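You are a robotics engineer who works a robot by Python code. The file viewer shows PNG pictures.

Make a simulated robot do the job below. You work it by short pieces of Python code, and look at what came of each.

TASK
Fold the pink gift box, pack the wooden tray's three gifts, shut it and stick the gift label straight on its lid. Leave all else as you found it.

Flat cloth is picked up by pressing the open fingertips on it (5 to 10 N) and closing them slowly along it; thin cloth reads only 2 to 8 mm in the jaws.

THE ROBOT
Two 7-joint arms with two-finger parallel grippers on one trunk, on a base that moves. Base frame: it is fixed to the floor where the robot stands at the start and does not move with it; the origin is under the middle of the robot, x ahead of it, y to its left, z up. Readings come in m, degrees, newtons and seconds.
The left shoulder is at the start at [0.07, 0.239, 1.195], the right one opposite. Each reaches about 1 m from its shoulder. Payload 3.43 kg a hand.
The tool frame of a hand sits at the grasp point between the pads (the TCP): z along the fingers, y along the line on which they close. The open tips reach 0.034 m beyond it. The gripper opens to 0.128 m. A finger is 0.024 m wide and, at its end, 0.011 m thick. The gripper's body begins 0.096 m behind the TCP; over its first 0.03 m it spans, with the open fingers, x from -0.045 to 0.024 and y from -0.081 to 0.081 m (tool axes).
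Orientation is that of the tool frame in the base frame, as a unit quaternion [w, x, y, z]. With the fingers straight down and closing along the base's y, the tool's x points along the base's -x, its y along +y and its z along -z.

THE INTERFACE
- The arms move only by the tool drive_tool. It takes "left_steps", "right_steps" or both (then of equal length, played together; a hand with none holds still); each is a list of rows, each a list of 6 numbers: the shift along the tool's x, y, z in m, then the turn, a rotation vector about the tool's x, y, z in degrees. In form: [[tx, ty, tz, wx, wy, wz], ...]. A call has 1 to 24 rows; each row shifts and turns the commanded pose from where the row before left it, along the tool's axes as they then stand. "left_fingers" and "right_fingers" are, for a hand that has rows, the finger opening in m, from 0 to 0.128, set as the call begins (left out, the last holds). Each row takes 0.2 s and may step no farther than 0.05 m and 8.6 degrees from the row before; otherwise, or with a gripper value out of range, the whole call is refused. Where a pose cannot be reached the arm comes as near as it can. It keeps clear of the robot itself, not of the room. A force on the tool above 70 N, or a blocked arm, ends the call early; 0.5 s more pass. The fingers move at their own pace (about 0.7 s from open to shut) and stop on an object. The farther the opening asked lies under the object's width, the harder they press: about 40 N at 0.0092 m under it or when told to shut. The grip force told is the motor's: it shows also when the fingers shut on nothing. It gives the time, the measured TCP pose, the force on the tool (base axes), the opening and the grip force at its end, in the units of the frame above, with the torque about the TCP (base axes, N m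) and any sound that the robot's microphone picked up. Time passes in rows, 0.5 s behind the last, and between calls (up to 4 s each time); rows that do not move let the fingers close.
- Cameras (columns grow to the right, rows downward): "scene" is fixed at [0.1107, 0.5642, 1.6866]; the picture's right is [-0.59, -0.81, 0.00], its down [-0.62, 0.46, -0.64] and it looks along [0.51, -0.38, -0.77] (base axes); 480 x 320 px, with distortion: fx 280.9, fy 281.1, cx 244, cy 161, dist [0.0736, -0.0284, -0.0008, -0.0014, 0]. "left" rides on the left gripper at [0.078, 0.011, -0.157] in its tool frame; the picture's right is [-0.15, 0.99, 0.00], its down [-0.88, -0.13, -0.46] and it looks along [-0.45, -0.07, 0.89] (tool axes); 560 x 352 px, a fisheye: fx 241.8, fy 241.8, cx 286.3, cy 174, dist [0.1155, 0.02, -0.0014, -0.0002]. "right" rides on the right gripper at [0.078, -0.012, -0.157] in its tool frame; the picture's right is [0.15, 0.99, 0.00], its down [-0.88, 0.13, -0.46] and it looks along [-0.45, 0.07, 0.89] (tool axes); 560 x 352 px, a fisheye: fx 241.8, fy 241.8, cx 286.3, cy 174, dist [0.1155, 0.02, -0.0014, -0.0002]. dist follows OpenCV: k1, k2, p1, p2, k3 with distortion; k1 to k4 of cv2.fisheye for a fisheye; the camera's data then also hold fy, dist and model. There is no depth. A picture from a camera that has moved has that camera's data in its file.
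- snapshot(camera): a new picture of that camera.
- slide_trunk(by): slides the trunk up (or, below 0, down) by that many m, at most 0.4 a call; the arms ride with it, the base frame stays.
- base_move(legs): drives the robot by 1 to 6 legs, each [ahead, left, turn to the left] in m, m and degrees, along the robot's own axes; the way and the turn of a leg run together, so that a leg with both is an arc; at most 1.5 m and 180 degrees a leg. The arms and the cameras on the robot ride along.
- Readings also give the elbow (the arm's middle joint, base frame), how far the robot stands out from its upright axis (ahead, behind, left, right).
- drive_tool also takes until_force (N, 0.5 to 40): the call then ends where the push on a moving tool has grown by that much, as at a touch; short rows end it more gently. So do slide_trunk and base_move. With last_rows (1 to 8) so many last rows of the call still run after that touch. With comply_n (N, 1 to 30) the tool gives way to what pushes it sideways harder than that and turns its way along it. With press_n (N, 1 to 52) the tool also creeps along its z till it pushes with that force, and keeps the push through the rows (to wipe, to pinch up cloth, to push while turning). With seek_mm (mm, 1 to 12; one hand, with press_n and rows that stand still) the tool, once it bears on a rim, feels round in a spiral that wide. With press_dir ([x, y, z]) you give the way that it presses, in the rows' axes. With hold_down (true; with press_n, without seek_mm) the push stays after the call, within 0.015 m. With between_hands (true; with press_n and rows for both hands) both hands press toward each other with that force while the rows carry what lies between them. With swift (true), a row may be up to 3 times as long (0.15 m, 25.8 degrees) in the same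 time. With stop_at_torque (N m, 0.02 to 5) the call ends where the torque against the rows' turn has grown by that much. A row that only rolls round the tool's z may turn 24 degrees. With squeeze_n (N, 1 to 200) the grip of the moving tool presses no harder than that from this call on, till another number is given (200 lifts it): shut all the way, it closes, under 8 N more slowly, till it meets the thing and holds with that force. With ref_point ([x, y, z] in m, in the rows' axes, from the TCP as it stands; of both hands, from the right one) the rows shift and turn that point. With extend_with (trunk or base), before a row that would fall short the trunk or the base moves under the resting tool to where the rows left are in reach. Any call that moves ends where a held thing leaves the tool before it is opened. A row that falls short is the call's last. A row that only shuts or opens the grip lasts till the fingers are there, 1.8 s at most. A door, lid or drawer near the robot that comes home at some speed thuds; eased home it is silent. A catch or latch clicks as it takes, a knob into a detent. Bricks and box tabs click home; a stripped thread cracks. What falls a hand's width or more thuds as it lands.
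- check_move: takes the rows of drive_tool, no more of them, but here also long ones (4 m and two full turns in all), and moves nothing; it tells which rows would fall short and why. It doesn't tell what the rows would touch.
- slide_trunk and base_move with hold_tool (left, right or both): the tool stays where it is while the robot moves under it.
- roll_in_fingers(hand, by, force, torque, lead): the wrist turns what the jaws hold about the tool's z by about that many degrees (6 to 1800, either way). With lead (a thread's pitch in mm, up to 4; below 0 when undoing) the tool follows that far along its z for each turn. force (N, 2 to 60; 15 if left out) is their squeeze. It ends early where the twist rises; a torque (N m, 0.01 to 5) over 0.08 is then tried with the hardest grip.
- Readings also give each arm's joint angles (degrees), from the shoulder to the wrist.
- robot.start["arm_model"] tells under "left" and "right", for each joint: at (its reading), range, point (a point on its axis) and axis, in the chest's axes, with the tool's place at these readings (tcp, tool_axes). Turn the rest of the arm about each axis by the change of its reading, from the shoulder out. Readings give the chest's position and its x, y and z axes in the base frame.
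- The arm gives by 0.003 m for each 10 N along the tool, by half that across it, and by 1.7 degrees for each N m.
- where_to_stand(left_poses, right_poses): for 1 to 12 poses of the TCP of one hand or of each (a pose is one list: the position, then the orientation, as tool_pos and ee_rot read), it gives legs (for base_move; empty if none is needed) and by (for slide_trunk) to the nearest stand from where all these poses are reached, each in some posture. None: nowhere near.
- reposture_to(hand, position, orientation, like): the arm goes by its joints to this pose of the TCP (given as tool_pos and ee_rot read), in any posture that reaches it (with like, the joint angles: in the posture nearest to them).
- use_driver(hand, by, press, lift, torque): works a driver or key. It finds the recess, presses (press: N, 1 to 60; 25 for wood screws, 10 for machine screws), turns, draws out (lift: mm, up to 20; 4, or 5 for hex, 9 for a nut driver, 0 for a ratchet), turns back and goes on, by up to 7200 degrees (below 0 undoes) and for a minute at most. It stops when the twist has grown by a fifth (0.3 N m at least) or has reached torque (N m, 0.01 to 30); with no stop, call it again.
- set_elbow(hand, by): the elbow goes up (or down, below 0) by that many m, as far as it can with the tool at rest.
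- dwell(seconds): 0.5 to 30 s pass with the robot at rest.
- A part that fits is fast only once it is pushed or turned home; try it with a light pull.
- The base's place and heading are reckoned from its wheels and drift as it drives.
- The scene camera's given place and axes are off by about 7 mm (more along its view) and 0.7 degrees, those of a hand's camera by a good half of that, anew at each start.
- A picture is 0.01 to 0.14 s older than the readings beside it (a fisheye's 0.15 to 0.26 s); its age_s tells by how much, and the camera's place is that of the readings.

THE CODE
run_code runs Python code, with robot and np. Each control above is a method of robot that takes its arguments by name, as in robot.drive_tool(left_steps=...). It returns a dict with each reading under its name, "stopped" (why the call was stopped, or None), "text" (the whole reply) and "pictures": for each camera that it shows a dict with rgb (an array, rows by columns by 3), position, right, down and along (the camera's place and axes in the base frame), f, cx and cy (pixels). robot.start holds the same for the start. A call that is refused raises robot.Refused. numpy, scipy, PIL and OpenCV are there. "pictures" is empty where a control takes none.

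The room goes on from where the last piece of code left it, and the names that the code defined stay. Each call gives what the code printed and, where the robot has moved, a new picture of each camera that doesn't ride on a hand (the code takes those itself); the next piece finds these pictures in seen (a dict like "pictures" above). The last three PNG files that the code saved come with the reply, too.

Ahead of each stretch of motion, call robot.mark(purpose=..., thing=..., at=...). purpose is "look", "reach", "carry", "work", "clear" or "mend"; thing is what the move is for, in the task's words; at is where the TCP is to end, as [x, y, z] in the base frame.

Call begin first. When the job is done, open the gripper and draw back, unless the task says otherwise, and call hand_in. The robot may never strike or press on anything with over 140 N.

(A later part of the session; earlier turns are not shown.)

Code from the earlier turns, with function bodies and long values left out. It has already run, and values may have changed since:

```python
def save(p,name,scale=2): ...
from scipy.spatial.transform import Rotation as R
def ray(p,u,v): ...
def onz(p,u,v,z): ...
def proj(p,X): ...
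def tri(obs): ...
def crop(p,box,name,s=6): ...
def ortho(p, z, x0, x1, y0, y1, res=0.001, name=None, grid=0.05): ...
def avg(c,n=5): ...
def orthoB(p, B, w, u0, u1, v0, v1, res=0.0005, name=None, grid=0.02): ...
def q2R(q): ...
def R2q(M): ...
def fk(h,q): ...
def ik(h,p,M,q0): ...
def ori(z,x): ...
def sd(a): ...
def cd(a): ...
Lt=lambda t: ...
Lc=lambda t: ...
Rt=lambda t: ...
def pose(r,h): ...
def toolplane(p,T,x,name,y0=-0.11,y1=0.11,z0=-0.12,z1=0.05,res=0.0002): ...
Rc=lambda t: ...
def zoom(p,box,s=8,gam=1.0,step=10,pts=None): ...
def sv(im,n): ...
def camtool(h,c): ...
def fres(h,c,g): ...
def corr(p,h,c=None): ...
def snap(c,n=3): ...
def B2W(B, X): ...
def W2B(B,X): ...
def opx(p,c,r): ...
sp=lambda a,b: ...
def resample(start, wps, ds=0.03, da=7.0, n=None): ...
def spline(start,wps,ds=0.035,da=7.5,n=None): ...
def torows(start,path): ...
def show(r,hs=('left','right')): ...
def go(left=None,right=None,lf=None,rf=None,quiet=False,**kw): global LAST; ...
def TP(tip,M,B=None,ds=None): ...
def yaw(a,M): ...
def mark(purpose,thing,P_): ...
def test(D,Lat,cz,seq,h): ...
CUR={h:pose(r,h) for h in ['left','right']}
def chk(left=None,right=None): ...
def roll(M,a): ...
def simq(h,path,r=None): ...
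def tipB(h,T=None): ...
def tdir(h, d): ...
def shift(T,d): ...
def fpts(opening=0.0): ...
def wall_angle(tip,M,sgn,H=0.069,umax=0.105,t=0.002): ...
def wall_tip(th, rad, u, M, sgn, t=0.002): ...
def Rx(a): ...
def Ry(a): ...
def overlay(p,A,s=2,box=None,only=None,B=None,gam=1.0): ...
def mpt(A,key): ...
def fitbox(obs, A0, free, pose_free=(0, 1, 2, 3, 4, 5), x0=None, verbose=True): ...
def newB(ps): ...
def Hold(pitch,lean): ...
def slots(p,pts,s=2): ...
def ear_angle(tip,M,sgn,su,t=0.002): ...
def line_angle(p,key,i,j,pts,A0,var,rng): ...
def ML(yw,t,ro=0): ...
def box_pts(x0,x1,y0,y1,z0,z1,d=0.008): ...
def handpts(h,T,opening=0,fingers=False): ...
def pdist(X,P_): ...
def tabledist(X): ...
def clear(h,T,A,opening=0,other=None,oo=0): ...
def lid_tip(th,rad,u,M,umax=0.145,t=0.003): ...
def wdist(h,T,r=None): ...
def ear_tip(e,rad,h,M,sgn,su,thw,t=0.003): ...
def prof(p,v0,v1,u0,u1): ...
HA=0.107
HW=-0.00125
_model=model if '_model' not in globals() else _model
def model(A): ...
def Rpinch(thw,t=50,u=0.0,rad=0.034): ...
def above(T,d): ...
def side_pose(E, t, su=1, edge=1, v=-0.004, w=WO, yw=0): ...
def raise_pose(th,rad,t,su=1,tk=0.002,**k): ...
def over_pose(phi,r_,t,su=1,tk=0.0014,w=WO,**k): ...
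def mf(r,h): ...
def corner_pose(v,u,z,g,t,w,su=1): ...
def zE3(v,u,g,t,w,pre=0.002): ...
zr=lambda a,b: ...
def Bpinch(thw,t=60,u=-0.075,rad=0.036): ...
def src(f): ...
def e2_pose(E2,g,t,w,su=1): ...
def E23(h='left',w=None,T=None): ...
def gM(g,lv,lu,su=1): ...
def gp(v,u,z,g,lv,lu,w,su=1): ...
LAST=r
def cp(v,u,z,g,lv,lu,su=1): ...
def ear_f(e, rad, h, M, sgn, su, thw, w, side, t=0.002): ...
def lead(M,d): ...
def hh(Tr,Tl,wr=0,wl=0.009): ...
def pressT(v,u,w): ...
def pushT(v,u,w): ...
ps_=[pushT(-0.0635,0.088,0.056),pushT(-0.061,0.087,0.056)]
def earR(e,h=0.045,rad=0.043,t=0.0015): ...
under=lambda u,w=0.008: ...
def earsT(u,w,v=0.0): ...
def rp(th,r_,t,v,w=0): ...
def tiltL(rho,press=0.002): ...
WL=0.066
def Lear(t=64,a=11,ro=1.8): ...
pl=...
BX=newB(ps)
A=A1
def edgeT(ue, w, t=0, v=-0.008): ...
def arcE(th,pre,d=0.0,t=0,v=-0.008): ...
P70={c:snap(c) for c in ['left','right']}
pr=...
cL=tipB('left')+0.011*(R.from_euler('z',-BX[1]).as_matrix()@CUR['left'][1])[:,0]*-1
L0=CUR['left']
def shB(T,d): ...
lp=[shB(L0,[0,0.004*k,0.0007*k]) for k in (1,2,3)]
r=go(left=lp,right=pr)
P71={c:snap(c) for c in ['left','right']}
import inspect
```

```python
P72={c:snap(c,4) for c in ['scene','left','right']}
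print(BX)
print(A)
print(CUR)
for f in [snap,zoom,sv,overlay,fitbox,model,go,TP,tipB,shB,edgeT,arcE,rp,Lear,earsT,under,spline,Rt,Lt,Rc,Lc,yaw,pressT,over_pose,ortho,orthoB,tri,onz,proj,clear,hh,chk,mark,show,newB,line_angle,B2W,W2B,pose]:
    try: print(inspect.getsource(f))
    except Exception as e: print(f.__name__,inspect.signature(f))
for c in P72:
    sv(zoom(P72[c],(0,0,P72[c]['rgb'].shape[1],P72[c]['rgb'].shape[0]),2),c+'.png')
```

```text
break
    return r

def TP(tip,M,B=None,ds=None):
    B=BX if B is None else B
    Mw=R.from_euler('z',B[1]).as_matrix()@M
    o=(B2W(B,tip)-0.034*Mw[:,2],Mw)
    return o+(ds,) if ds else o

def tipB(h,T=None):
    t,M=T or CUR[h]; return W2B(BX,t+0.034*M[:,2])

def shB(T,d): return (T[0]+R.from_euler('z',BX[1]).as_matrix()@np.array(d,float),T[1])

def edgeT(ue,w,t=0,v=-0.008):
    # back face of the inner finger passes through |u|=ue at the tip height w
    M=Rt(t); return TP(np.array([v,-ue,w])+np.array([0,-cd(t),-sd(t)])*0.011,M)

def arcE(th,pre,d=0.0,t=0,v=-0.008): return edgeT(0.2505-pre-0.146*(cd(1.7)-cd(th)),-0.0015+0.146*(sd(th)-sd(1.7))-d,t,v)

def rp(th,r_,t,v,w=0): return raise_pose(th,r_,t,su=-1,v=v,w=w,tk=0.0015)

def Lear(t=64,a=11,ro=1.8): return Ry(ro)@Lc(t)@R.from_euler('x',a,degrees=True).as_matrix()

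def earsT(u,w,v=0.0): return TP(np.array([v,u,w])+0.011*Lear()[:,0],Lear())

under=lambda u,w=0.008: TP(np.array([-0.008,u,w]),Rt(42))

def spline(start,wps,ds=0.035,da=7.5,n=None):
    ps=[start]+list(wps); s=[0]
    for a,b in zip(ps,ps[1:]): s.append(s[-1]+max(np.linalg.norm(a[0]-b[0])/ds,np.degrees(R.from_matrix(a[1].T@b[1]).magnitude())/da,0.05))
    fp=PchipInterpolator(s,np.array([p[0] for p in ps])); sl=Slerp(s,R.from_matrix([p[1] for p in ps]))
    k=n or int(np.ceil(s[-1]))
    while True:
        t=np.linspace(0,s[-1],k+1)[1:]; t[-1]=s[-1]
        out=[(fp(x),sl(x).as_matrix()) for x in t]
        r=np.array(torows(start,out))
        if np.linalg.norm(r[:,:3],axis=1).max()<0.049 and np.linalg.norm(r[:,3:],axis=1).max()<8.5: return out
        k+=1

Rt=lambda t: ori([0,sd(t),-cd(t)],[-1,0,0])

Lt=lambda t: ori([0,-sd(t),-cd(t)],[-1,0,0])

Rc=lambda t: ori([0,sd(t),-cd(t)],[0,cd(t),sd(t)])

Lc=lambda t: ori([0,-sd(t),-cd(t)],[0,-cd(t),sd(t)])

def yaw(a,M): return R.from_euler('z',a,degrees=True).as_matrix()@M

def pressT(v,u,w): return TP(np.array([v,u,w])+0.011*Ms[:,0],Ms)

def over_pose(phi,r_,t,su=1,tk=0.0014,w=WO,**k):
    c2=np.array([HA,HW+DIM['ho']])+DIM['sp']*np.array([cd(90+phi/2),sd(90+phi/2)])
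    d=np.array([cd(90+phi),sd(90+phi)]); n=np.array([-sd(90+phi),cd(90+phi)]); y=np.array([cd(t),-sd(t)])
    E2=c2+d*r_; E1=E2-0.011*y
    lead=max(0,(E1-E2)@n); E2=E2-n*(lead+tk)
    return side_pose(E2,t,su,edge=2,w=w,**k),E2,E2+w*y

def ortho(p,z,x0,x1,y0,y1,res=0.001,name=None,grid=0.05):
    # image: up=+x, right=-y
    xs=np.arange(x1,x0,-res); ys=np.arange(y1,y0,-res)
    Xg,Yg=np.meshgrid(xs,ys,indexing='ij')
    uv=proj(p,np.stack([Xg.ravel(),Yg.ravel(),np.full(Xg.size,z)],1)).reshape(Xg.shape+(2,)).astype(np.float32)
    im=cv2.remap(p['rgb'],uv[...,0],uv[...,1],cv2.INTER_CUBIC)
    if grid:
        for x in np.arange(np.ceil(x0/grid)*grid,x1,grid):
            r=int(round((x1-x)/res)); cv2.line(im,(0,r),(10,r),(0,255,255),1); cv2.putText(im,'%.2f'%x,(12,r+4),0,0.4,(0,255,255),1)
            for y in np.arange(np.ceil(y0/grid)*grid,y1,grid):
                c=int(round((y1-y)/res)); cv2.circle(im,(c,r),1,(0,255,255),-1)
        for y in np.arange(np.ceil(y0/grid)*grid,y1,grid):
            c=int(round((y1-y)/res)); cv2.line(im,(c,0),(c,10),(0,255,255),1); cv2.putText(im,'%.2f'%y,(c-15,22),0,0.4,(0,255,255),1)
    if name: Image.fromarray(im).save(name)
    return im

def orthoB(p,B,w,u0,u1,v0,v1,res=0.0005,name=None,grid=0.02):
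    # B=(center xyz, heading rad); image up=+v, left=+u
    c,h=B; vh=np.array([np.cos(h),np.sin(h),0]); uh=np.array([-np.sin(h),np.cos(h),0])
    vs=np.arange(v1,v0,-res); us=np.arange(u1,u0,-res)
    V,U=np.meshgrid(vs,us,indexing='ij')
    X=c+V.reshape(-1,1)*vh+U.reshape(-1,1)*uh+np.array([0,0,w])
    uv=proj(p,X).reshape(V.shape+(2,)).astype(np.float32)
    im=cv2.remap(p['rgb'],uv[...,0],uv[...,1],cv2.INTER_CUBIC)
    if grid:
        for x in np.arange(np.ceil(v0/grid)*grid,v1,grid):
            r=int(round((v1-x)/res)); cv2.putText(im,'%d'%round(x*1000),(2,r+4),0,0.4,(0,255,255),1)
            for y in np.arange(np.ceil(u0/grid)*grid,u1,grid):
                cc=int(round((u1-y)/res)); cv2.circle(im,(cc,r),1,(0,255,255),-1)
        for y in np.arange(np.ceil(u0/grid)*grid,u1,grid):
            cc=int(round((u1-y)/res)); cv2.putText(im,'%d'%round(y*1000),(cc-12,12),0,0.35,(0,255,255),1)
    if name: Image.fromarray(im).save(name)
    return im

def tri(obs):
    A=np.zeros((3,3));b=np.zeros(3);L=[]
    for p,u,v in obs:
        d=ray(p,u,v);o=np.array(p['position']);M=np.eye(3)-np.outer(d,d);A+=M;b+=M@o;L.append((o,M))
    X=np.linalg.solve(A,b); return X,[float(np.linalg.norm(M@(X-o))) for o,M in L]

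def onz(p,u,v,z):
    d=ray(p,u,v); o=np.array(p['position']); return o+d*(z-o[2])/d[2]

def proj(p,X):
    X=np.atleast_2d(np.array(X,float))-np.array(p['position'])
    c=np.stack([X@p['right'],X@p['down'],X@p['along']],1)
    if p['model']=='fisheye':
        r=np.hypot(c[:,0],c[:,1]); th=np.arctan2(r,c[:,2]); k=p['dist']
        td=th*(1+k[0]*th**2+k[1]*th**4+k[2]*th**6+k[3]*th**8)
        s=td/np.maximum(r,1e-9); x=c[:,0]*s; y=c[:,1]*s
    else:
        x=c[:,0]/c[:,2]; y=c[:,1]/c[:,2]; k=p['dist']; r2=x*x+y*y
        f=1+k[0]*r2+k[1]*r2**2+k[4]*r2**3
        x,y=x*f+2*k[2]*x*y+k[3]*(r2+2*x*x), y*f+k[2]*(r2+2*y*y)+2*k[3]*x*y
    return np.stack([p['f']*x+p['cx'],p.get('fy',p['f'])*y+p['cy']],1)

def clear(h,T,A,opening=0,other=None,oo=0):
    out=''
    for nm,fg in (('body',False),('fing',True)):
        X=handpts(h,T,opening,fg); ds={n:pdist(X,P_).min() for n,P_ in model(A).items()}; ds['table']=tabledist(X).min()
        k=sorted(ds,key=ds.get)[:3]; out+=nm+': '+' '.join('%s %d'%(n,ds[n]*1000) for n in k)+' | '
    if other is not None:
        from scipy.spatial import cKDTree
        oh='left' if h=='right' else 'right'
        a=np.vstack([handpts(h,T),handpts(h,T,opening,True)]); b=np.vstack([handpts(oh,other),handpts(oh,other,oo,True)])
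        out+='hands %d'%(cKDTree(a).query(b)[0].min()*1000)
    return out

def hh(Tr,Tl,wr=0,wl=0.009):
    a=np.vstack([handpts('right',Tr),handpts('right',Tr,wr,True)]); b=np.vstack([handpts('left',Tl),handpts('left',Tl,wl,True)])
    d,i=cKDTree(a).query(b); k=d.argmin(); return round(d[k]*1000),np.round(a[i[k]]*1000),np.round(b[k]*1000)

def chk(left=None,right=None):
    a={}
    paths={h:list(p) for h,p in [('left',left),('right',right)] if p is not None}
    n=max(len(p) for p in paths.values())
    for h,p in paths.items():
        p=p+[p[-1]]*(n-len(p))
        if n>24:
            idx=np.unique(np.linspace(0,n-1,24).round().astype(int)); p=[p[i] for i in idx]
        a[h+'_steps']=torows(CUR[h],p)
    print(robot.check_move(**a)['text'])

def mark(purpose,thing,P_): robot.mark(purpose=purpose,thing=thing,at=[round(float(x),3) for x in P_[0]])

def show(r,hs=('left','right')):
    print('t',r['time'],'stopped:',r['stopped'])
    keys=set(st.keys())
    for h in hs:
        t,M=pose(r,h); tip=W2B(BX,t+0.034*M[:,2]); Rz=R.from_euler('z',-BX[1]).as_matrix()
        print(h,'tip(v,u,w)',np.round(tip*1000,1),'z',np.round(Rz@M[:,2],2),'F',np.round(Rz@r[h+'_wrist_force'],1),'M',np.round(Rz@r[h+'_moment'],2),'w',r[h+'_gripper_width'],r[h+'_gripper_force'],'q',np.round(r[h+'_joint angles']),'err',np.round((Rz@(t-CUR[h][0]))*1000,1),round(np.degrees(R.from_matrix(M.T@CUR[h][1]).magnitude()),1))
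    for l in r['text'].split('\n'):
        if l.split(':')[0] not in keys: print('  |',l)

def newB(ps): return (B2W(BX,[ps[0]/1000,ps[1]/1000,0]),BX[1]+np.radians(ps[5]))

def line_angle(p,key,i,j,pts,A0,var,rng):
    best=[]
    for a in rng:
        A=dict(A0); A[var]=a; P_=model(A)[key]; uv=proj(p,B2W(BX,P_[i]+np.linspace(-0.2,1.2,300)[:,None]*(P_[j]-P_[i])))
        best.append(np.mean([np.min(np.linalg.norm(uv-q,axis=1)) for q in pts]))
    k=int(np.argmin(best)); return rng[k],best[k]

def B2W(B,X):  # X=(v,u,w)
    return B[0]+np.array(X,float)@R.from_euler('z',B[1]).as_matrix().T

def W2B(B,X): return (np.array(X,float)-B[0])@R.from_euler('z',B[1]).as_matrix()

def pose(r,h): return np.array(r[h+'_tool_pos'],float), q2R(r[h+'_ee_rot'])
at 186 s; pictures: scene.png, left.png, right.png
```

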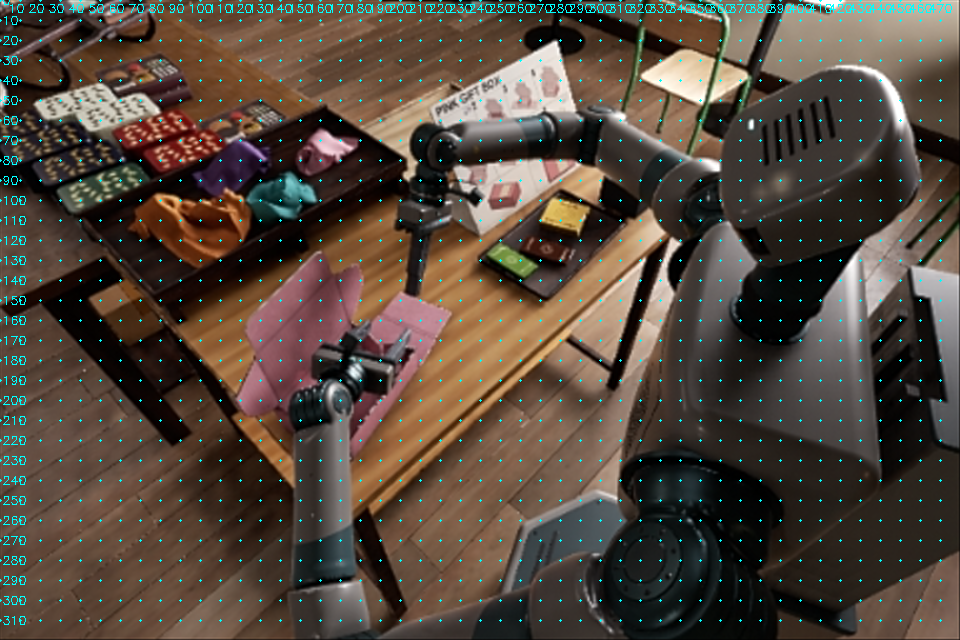

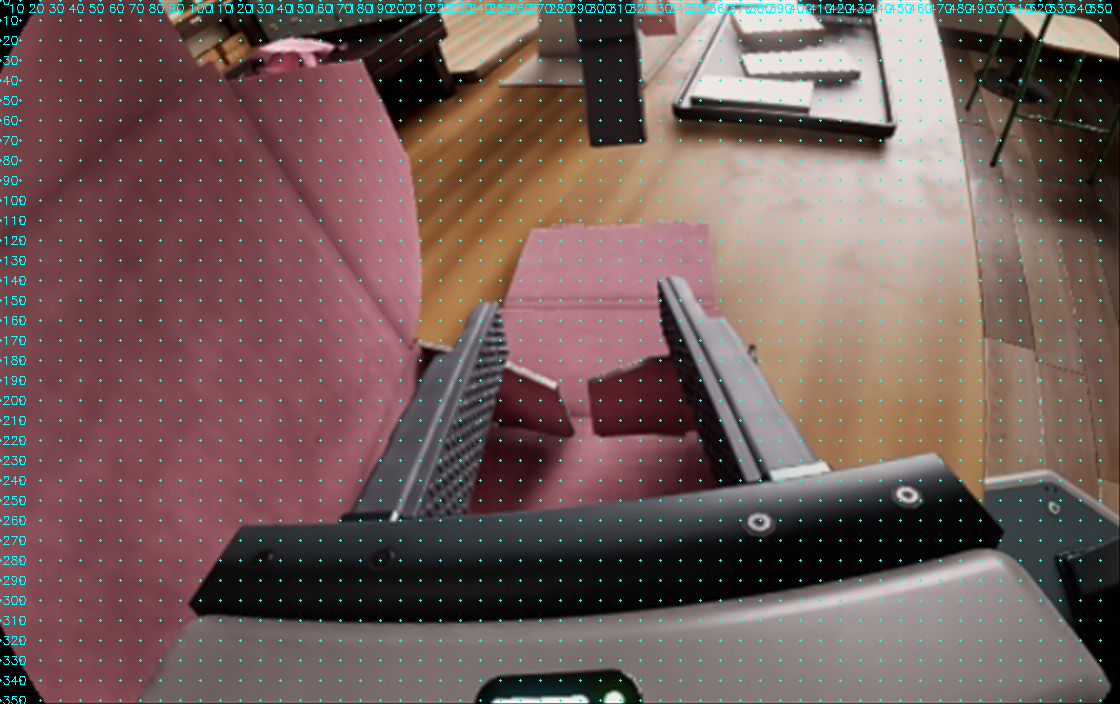

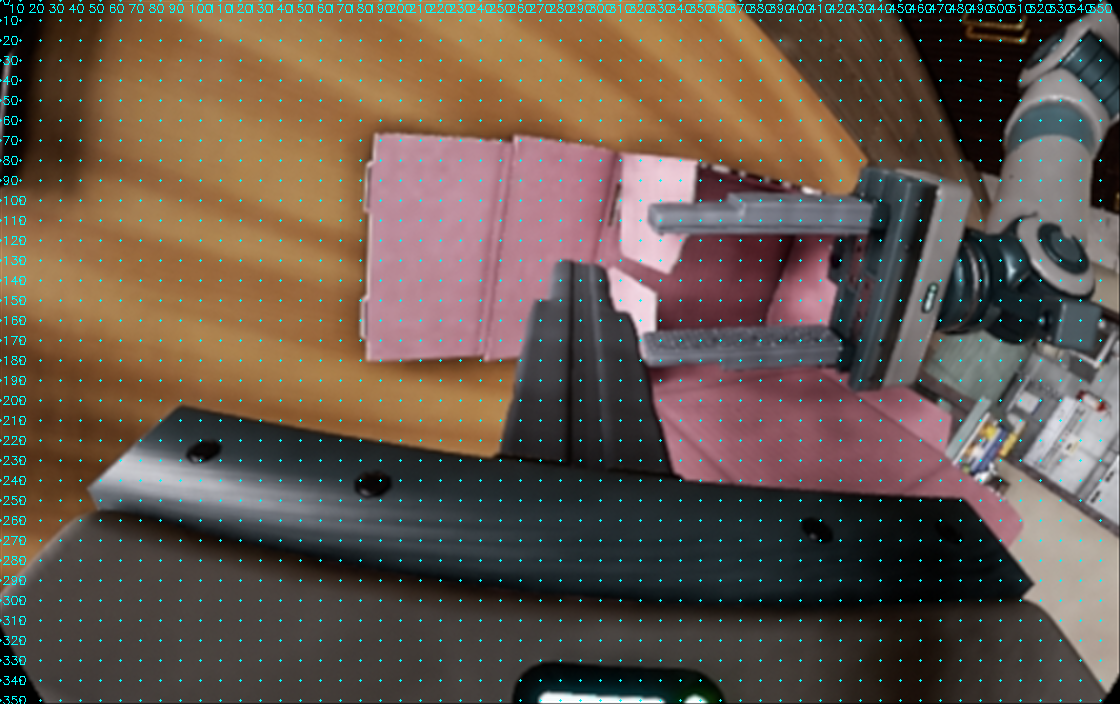

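```python
print(BX, np.degrees(BX[1]))
print(A)
sv(zoom(P72['right'],(170,50,370,200),6),'a.png')
sv(zoom(P72['left'],(230,90,400,230),7),'b.png')
sv(zoom(P72['scene'],(110,115,240,240),8),'c.png')
```

```text
(array([0.6933984 , 0.42176633, 0.803     ]), np.float64(0.5201127199033401)) 29.800263721531316
{'F': np.float64(84.05130181227435), 'FL': 90, 'B': np.float64(89.78408895176084), 'BL': 90, 'wL': 13, 'lid': 0, 'oL': 90, 'iL': 180, 'aL': 90, 'BR': 108, 'FR': 108, 'oR': 60, 'iR': 10, 'aR': 4}
at 186 s; pictures: a.png, b.png, c.png
```

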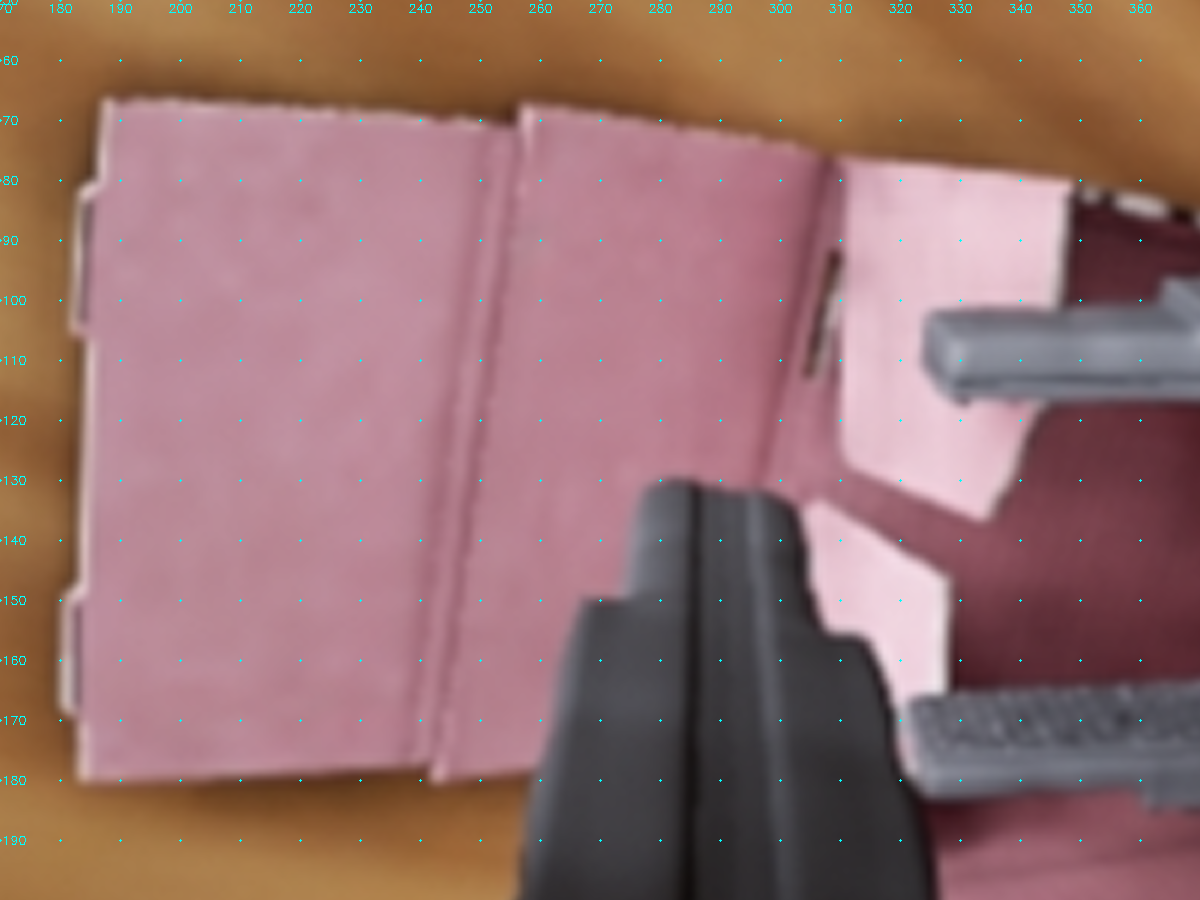

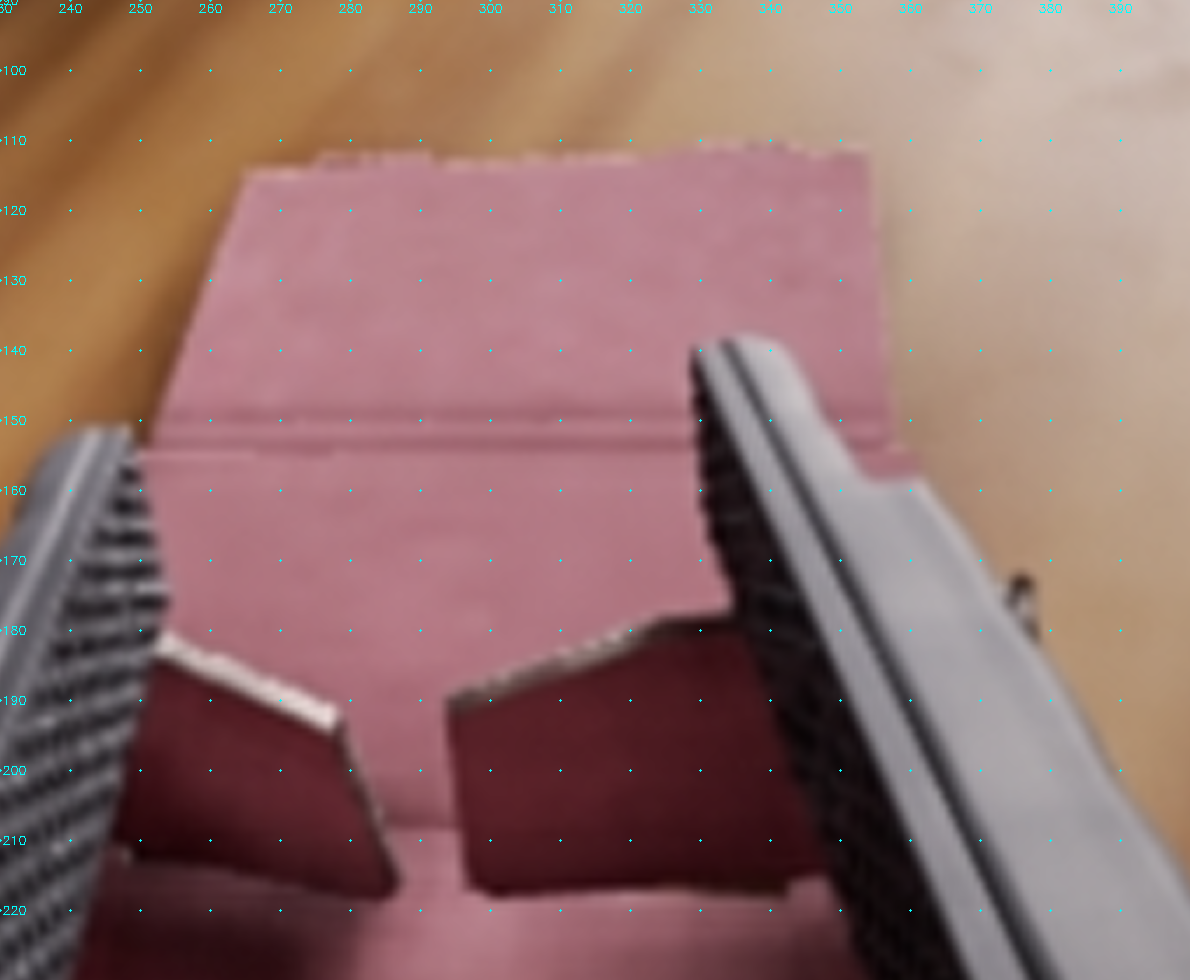

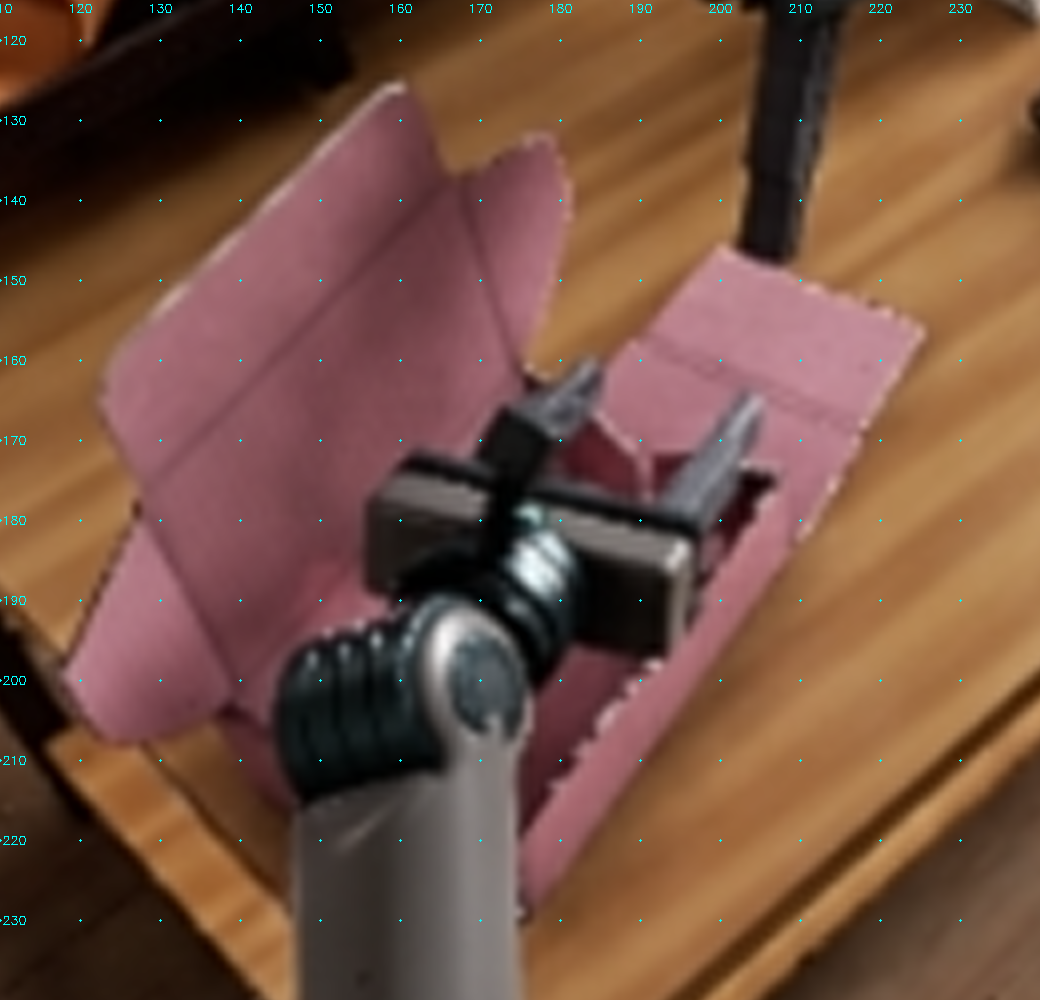

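```python
A2=dict(A); A2.update(oR=0,iR=0,aR=0)
m=model(A2)
for k in ['oR','aR','iR','FR','BR','F','B']: print(k,np.round(m[k]*1000,1).tolist())
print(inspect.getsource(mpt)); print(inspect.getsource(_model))
pr,pl,ps_=P72['right'],P72['left'],P72['scene']
for nm,o in [('end front',[(pr,188,66.5),(pl,353.7,111.8),(ps_,225.7,156.3)]),('end back',[(pr,183.8,179.8),(pl,265,114.2),(ps_,200.3,145.6)]),('spine back',[(pr,242.5,180.3),(pl,249.5,154.5),(ps_,189,157.6)]),('spine front',[(pr,257.5,67.3),(ps_,217.6,169.7)])]:
    X,e=tri(o); print(nm,np.round(W2B(BX,X)*1000,1),np.round(np.array(e)*1000,1))
    X,e=tri(o[:2]); print('   ',np.round(W2B(BX,X)*1000,1),np.round(np.array(e)*1000,1))
```

```text
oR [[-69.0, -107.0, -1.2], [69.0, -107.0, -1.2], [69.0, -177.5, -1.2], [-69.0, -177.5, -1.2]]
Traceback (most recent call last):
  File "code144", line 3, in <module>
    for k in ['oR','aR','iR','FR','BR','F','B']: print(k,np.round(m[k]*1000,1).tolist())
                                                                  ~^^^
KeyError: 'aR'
at 186 s; pictures: none, as the robot has not moved
```

```python
for k in m: print(k,np.round(m[k]*1000,1).tolist())
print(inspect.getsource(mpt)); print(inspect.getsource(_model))
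pr,pl,ps_=P72['right'],P72['left'],P72['scene']
for nm,o in [('end front',[(pr,188,66.5),(pl,353.7,111.8),(ps_,225.7,156.3)]),('end back',[(pr,183.8,179.8),(pl,265,114.2),(ps_,200.3,145.6)]),('spine back',[(pr,242.5,180.3),(pl,249.5,154.5),(ps_,189,157.6)]),('spine front',[(pr,257.5,67.3),(ps_,217.6,169.7)])]:
    X,e=tri(o); print(nm,np.round(W2B(BX,X)*1000,1),np.round(np.array(e)*1000,1))
    X,e=tri(o[:2]); print('   ',np.round(W2B(BX,X)*1000,1),np.round(np.array(e)*1000,1))
```

```text
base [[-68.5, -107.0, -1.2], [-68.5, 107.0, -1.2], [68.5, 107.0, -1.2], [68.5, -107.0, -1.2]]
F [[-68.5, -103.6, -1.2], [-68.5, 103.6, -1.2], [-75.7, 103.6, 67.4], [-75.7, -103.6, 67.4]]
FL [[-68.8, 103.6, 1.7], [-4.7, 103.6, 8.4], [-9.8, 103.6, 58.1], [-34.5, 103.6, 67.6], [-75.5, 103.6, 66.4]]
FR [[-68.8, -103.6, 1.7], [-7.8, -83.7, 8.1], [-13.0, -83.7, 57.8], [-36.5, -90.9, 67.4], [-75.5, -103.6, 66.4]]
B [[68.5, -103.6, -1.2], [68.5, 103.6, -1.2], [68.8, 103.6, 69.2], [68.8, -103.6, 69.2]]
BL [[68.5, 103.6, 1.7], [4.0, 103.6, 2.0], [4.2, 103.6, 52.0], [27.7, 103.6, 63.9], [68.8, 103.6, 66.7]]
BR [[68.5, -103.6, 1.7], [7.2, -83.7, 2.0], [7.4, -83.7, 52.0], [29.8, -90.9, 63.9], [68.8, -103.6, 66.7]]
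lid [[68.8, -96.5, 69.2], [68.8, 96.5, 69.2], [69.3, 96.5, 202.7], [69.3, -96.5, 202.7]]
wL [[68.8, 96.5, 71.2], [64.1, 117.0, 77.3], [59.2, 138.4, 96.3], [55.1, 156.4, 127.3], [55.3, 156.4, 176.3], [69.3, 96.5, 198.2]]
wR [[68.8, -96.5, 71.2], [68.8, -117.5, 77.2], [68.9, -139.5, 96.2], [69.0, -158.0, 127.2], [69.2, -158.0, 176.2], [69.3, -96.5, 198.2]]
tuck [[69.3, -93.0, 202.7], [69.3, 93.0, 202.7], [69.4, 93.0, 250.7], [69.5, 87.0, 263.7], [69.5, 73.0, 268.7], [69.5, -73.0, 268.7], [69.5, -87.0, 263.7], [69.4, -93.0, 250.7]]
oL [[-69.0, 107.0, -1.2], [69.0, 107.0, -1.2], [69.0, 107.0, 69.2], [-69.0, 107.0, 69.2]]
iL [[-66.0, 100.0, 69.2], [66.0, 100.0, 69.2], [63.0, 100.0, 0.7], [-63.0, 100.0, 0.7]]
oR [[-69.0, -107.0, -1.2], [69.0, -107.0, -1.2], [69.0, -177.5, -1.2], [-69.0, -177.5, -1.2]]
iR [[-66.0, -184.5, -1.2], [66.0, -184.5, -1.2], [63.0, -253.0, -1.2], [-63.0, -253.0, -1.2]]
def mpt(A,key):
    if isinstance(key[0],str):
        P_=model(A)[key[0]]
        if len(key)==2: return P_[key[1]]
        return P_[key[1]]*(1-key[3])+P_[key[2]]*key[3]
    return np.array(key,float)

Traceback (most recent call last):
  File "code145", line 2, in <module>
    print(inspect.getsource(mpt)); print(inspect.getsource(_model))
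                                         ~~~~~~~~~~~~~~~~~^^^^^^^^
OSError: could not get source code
at 186 s; pictures: none, as the robot has not moved
```

```python
pr,pl,ps_=P72['right'],P72['left'],P72['scene']
for nm,o in [('end front',[(pr,188,66.5),(pl,353.7,111.8),(ps_,225.7,156.3)]),('end back',[(pr,183.8,179.8),(pl,265,114.2),(ps_,200.3,145.6)]),('spine back',[(pr,242.5,180.3),(pl,249.5,154.5),(ps_,189,157.6)]),('spine front',[(pr,257.5,67.3),(ps_,217.6,169.7)])]:
    X,e=tri(o); print(nm,np.round(W2B(BX,X)*1000,1),np.round(np.array(e)*1000,1))
    X,e=tri(o[:2]); print('   ',np.round(W2B(BX,X)*1000,1),np.round(np.array(e)*1000,1))
obs=[(pr,('iR',3),188,66.8),(pr,('iR',2),184,179.5),(pr,('oR',2),242.5,180.3),(pr,('oR',3),257.5,67.3),(pr,(-0.0505,-0.1005,0),309.3,92),(pr,(-0.0225,-0.1005,0),305.3,112.5),
(pl,('iR',3),353.7,112.2),(pl,('iR',2),265,114.5),(pl,('oR',2),249.5,154.5),(ps_,('iR',3),225.7,156.3),(ps_,('iR',2),200.3,145.6),(ps_,('oR',2),189,157.6),(ps_,('oR',3),217.6,169.7)]
A2.update(oR=8,iR=4,aR=2)
ps,A3=fitbox(obs,A2,['oR','iR'],(0,1,5))
Bn=newB(ps)
sv(overlay(pr,A3,5,(170,50,400,210),B=Bn),'a.png'); sv(overlay(pl,A3,5,(190,20,400,230),B=Bn),'b.png'); sv(overlay(ps_,A3,8,(110,115,240,240),B=Bn),'c.png')
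```

```text
end front [ -70.2 -237.9    6.6] [1.1 3.3 3.3]
    [ -68.7 -237.3    8.9] [1.6 1.6]
end back [  53.3 -243.5    9.5] [0.5 4.1 4.4]
    [  55.5 -243.1   10. ] [1.9 1.9]
spine back [  63.6 -169.5    6.3] [1.7 2.2 3.9]
    [  65.4 -169.4    7. ] [0.2 0.2]
spine front [ -74.1 -162.7    4. ] [0.1 0.1]
    [ -74.1 -162.7    4. ] [0.1 0.1]
pose [ 4.2 11.6  0.   0.   0.  -2.6] {'oR': 6.0, 'iR': -4.9} res [-0.8 -0.3 -0.6  1.4  0.5 -0.4  1.   1.4 -0.  -0.2 -0.6  0.2  2.2 -0.3
  1.4  0.9  0.5  1.1 -0.7 -0.7 -1.5 -0.4 -1.3 -0.4 -0.4 -0.3]
at 186 s; pictures: a.png, b.png, c.png
```

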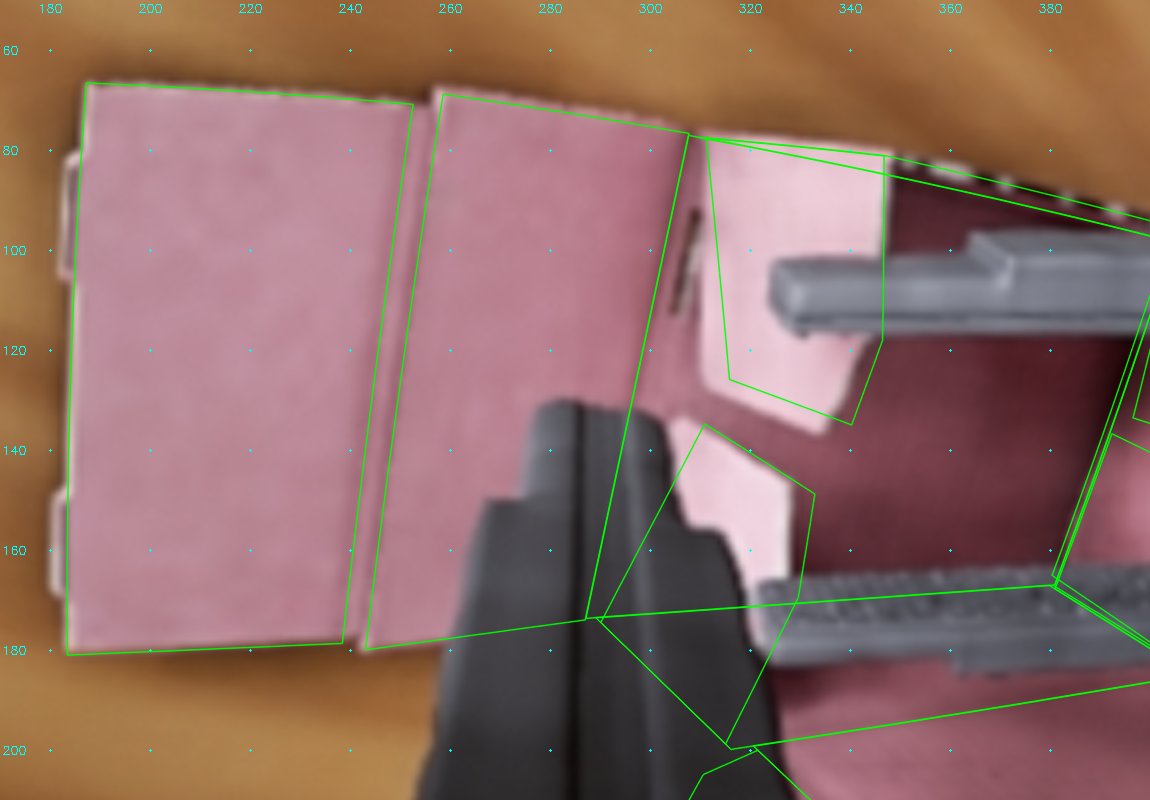

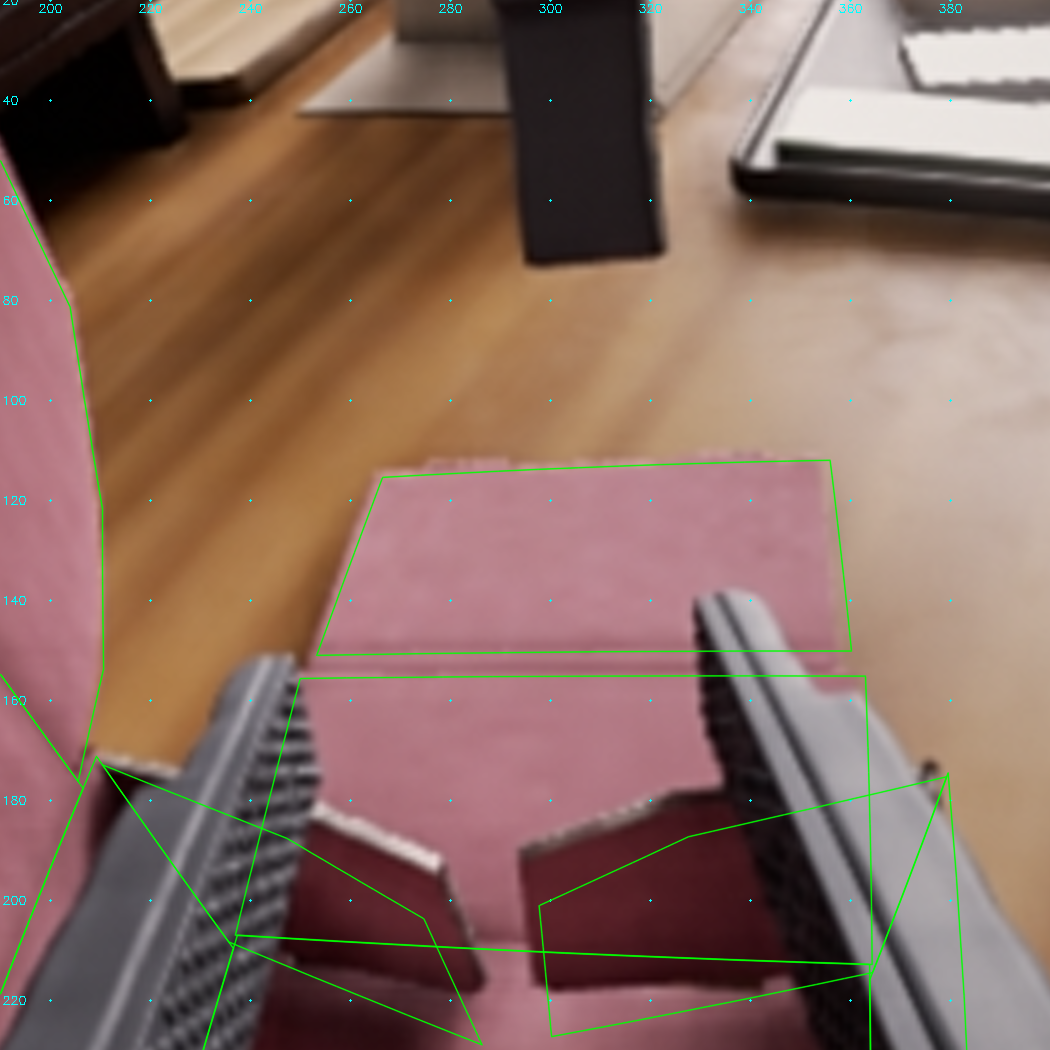

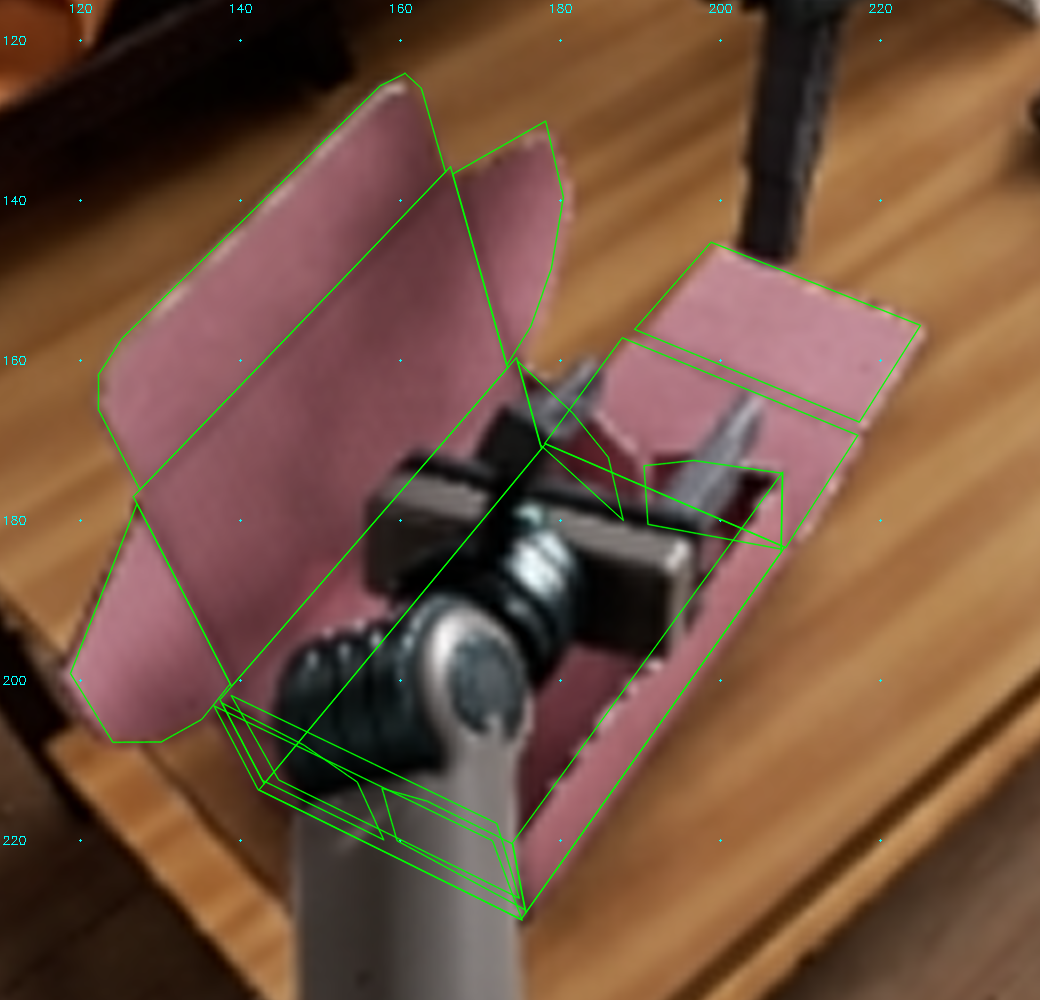

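```python
obs2=obs+[(pr,('FR',1),311,127),(pr,('FR',2),334.5,136.5),(pr,('BR',1),305,133),(pr,('BR',2),328,146),(pl,('FR',2),294,190.5),(pl,('BR',2),278,192.5),(pl,('FR',1),297,217.5),(pl,('BR',1),286.5,217.5),(pr,('FR',4),348.5,80.5)]
A3.update(FR=100,BR=100)
ps,A3=fitbox(obs2,A3,['oR','iR','FR','BR','F'],(0,1,5))
BX=newB(ps); A=A3; A['aR']=A['iR']/2
print(BX,np.round(model(A)['iR']*1000,1))
show(LAST)
X=handpts('left',CUR['left'],WL,True); 
print(X.shape, X[X[:,1].argmin()], np.round(tipB('left')*1000,1))
for th in (60,65,68,70,72,75):
    A_=dict(A); A_.update(oR=th,iR=6); print(th,clear('left',CUR['left'],A_,WL), round(pdist(X,model(A_)['oR']).min()*1000,1), round(pdist(X,model(A_)['iR']).min()*1000,1))
```

```text
pose [ 5.8 11.8  0.   0.   0.  -2.9] {'oR': 5.5, 'iR': -3.8, 'FR': 99.4, 'BR': 98.0, 'F': 83.1} res [-0.2 -0.3 -0.8  1.5  0.1 -0.3  1.3  1.9  0.2  0.6 -0.5  0.9  2.3 -0.1
  1.4  0.7  0.3  1.2 -0.8 -0.6 -1.4 -0.4 -1.3 -0.4 -0.6 -0.2 -0.7  1.
  0.1  0.3 -0.3  0.4 -1.5  1.5  2.2 -0.1  0.8  0.3  1.1  0.5  3.   1.8
 -1.3  0.4]
(array([0.69253702, 0.43484566, 0.803     ]), np.float64(0.46869118660772263)) [[ -66.  -184.2    5.9]
 [  66.  -184.2    5.9]
 [  63.  -252.6    8. ]
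 [ -63.  -252.6    8. ]]
t 186.3 stopped: None
left tip(v,u,w) [  -6.1 -116.8   70.4] z [ 0.22 -0.88 -0.42] F [-0.  -0.9 10.5] M [-0.16 -0.02 -0.03] w 0.0658 0.2 q [ 44.  22. -58. 102.  77. -46. 148.] err [0.8 0.5 3.5] 0.9
right tip(v,u,w) [ -18.6 -186.9  107.7] z [-0.02  0.48 -0.88] F [ 0.9 -0.4  1.1] M [-0.02  0.   -0.01] w 0.0002 28.1 q [  62.   55.  -58.  112.  -86.   79. -125.] err [ 1.4  0.8 -0.9] 0.5
  | left joints allow a turn about the tool's z of: [320.0, -40.0]
  | right joints allow a turn about the tool's z of: [300.0, -40.0]
(636, 3) [-0.04930189 -0.13179243  0.07494017] [  -7.  -117.1   66.5]
60 body: F 13 lid 30 B 37 | fing: BR 0 FR 0 F 12 |  14.9 16.7
65 body: F 13 lid 30 B 37 | fing: BR 0 FR 0 iR 9 |  9.9 9.7
68 body: F 13 lid 30 B 37 | fing: BR 0 FR 0 iR 5 |  6.4 5.5
70 body: F 13 lid 30 B 37 | fing: BR 0 FR 0 iR 2 |  4.0 2.7
72 body: F 13 lid 30 B 37 | fing: iR 0 BR 0 FR 0 |  1.6 0.1
75 body: F 13 lid 30 B 37 | fing: oR 0 iR 0 BR 0 |  0.3 0.4
at 186 s; pictures: none, as the robot has not moved
```

```python
def cT(th,pre,d,t,v=-0.008,L=0.1459):
    E=np.array([HA,HW])+(L-pre)*np.array([cd(th),sd(th)])+d*np.array([-sd(t),-cd(t)])
    return edgeT(E[0],E[1],t,v)
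T1=cT(3.6,0.003,0.0072,5)
print(np.round(tipB('right',T1)*1000,1))
wps=[edgeT(0.245,0.075,14),edgeT(0.262,0.03,6),edgeT(0.259,0.003,5),edgeT(0.2555,0.0007,5)]
pth=spline(CUR['right'],wps,ds=0.025)+[edgeT(0.252,0.0007,5),T1,T1,T1]
for T in pth[::2]: print(np.round(tipB('right',T)*1000,1),clear('right',T,A))
chk(right=pth)
Ldn=shB(CUR['left'],[0,0,-0.002])
lp=spline(CUR['left'],[Ldn],n=3)
mark('mend','right side flap of the pink gift box',T1)
r=go(left=lp,right=pth)
```

```text
[  -8.  -259.9   -0.4]
[ -14.  -217.3   99.8] body: wR 92 tuck 114 lid 119 | fing: iR 88 wR 89 table 98 | 
[  -8.  -257.3   70.1] body: wR 75 lid 123 tuck 126 | fing: iR 61 table 70 oR 96 | 
[  -8.  -272.9   21.5] body: wR 63 lid 120 tuck 127 | fing: iR 17 table 23 oR 86 | 
[  -8.  -263.    -0.3] body: wR 53 lid 108 tuck 120 | fing: iR 0 table 1 oR 74 | 
[  -8.  -259.9   -0.4] body: wR 50 lid 106 tuck 118 | fing: iR 0 table 1 oR 71 | 
every row is in reach
t 188.4 stopped: None
left tip(v,u,w) [  -5.8 -116.5   70.2] z [ 0.22 -0.88 -0.42] F [-1.2 -0.1 15. ] M [-0.22  0.05 -0.02] w 0.0653 0.0 q [ 44.  22. -57. 102.  77. -46. 147.] err [1.  0.8 5.3] 1.0
right tip(v,u,w) [  -7.7 -263.1   -0.9] z [ 0.    0.08 -1.  ] F [ 0.1 -5.9  0.3] M [-0.17  0.01  0.06] w 0.0002 28.1 q [  61.   52.  -70.  108. -105.   88. -120.] err [ 0.3 -2.9 -0.5] 0.6
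  | left_mean force: [-1.42, -1.12, 15.38]
  | right_mean force: [2.6, -4.64, 0.43]
  | left joints allow a turn about the tool's z of: [320.0, -40.0]
  | right joints allow a turn about the tool's z of: [300.0, -50.0]
at 188 s; pictures: scene
```

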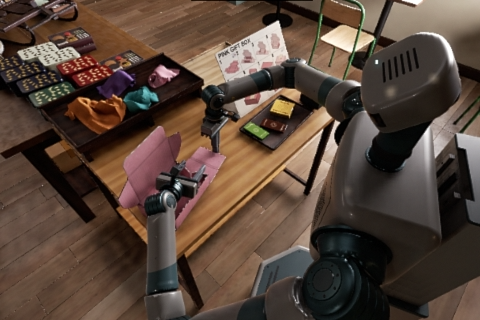

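```python
wps=[cT(9,0.004,0.0075,9),cT(15,0.0042,0.0075,15),cT(21,0.0042,0.008,22),cT(27,0.004,0.014,28),cT(34,0.003,0.024,30)]
pth=spline(CUR['right'],wps,ds=0.011,da=5)
print(len(pth))
for T in pth[::2]: print(np.round(tipB('right',T)*1000,1),clear('right',T,A,0,CUR['left'],WL))
mark('work','right side flap of the pink gift box',pth[-1])
r=go(right=pth)
P73={c:snap(c,3) for c in ['left','right']}
A.update(oR=28,iR=12,aR=6)
sv(overlay(P73['left'],A,3,(130,0,460,260)),'a.png'); sv(overlay(P73['right'],A,3,(150,0,480,260)),'b.png')
```

```text
7
[  -8.  -257.4    9.5] body: wR 55 lid 111 tuck 121 | fing: iR 3 table 10 oR 69 | hands 105
[  -8.  -251.2   28.8] body: wR 67 lid 125 tuck 131 | fing: iR 19 table 28 oR 68 | hands 119
[  -8.  -241.2   42.6] body: wR 80 table 131 lid 137 | fing: iR 29 table 40 oR 68 | hands 106
[  -8.  -223.    52.4] body: wR 77 table 130 lid 131 | fing: iR 39 table 49 oR 63 | hands 87
t 190.4 stopped: None
right tip(v,u,w) [  -8.1 -222.8   49.8] z [ 0.    0.49 -0.87] F [ 0.6 -3.4  0.7] M [-0.01 -0.   -0.05] w 0.0002 27.9 q [  56.   59.  -60.  108.  -88.   72. -132.] err [-0.2  0.4 -2.4] 0.5
  | right joints allow a turn about the tool's z of: [300.0, -40.0]
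at 190 s; pictures: scene, a.png, b.png
```

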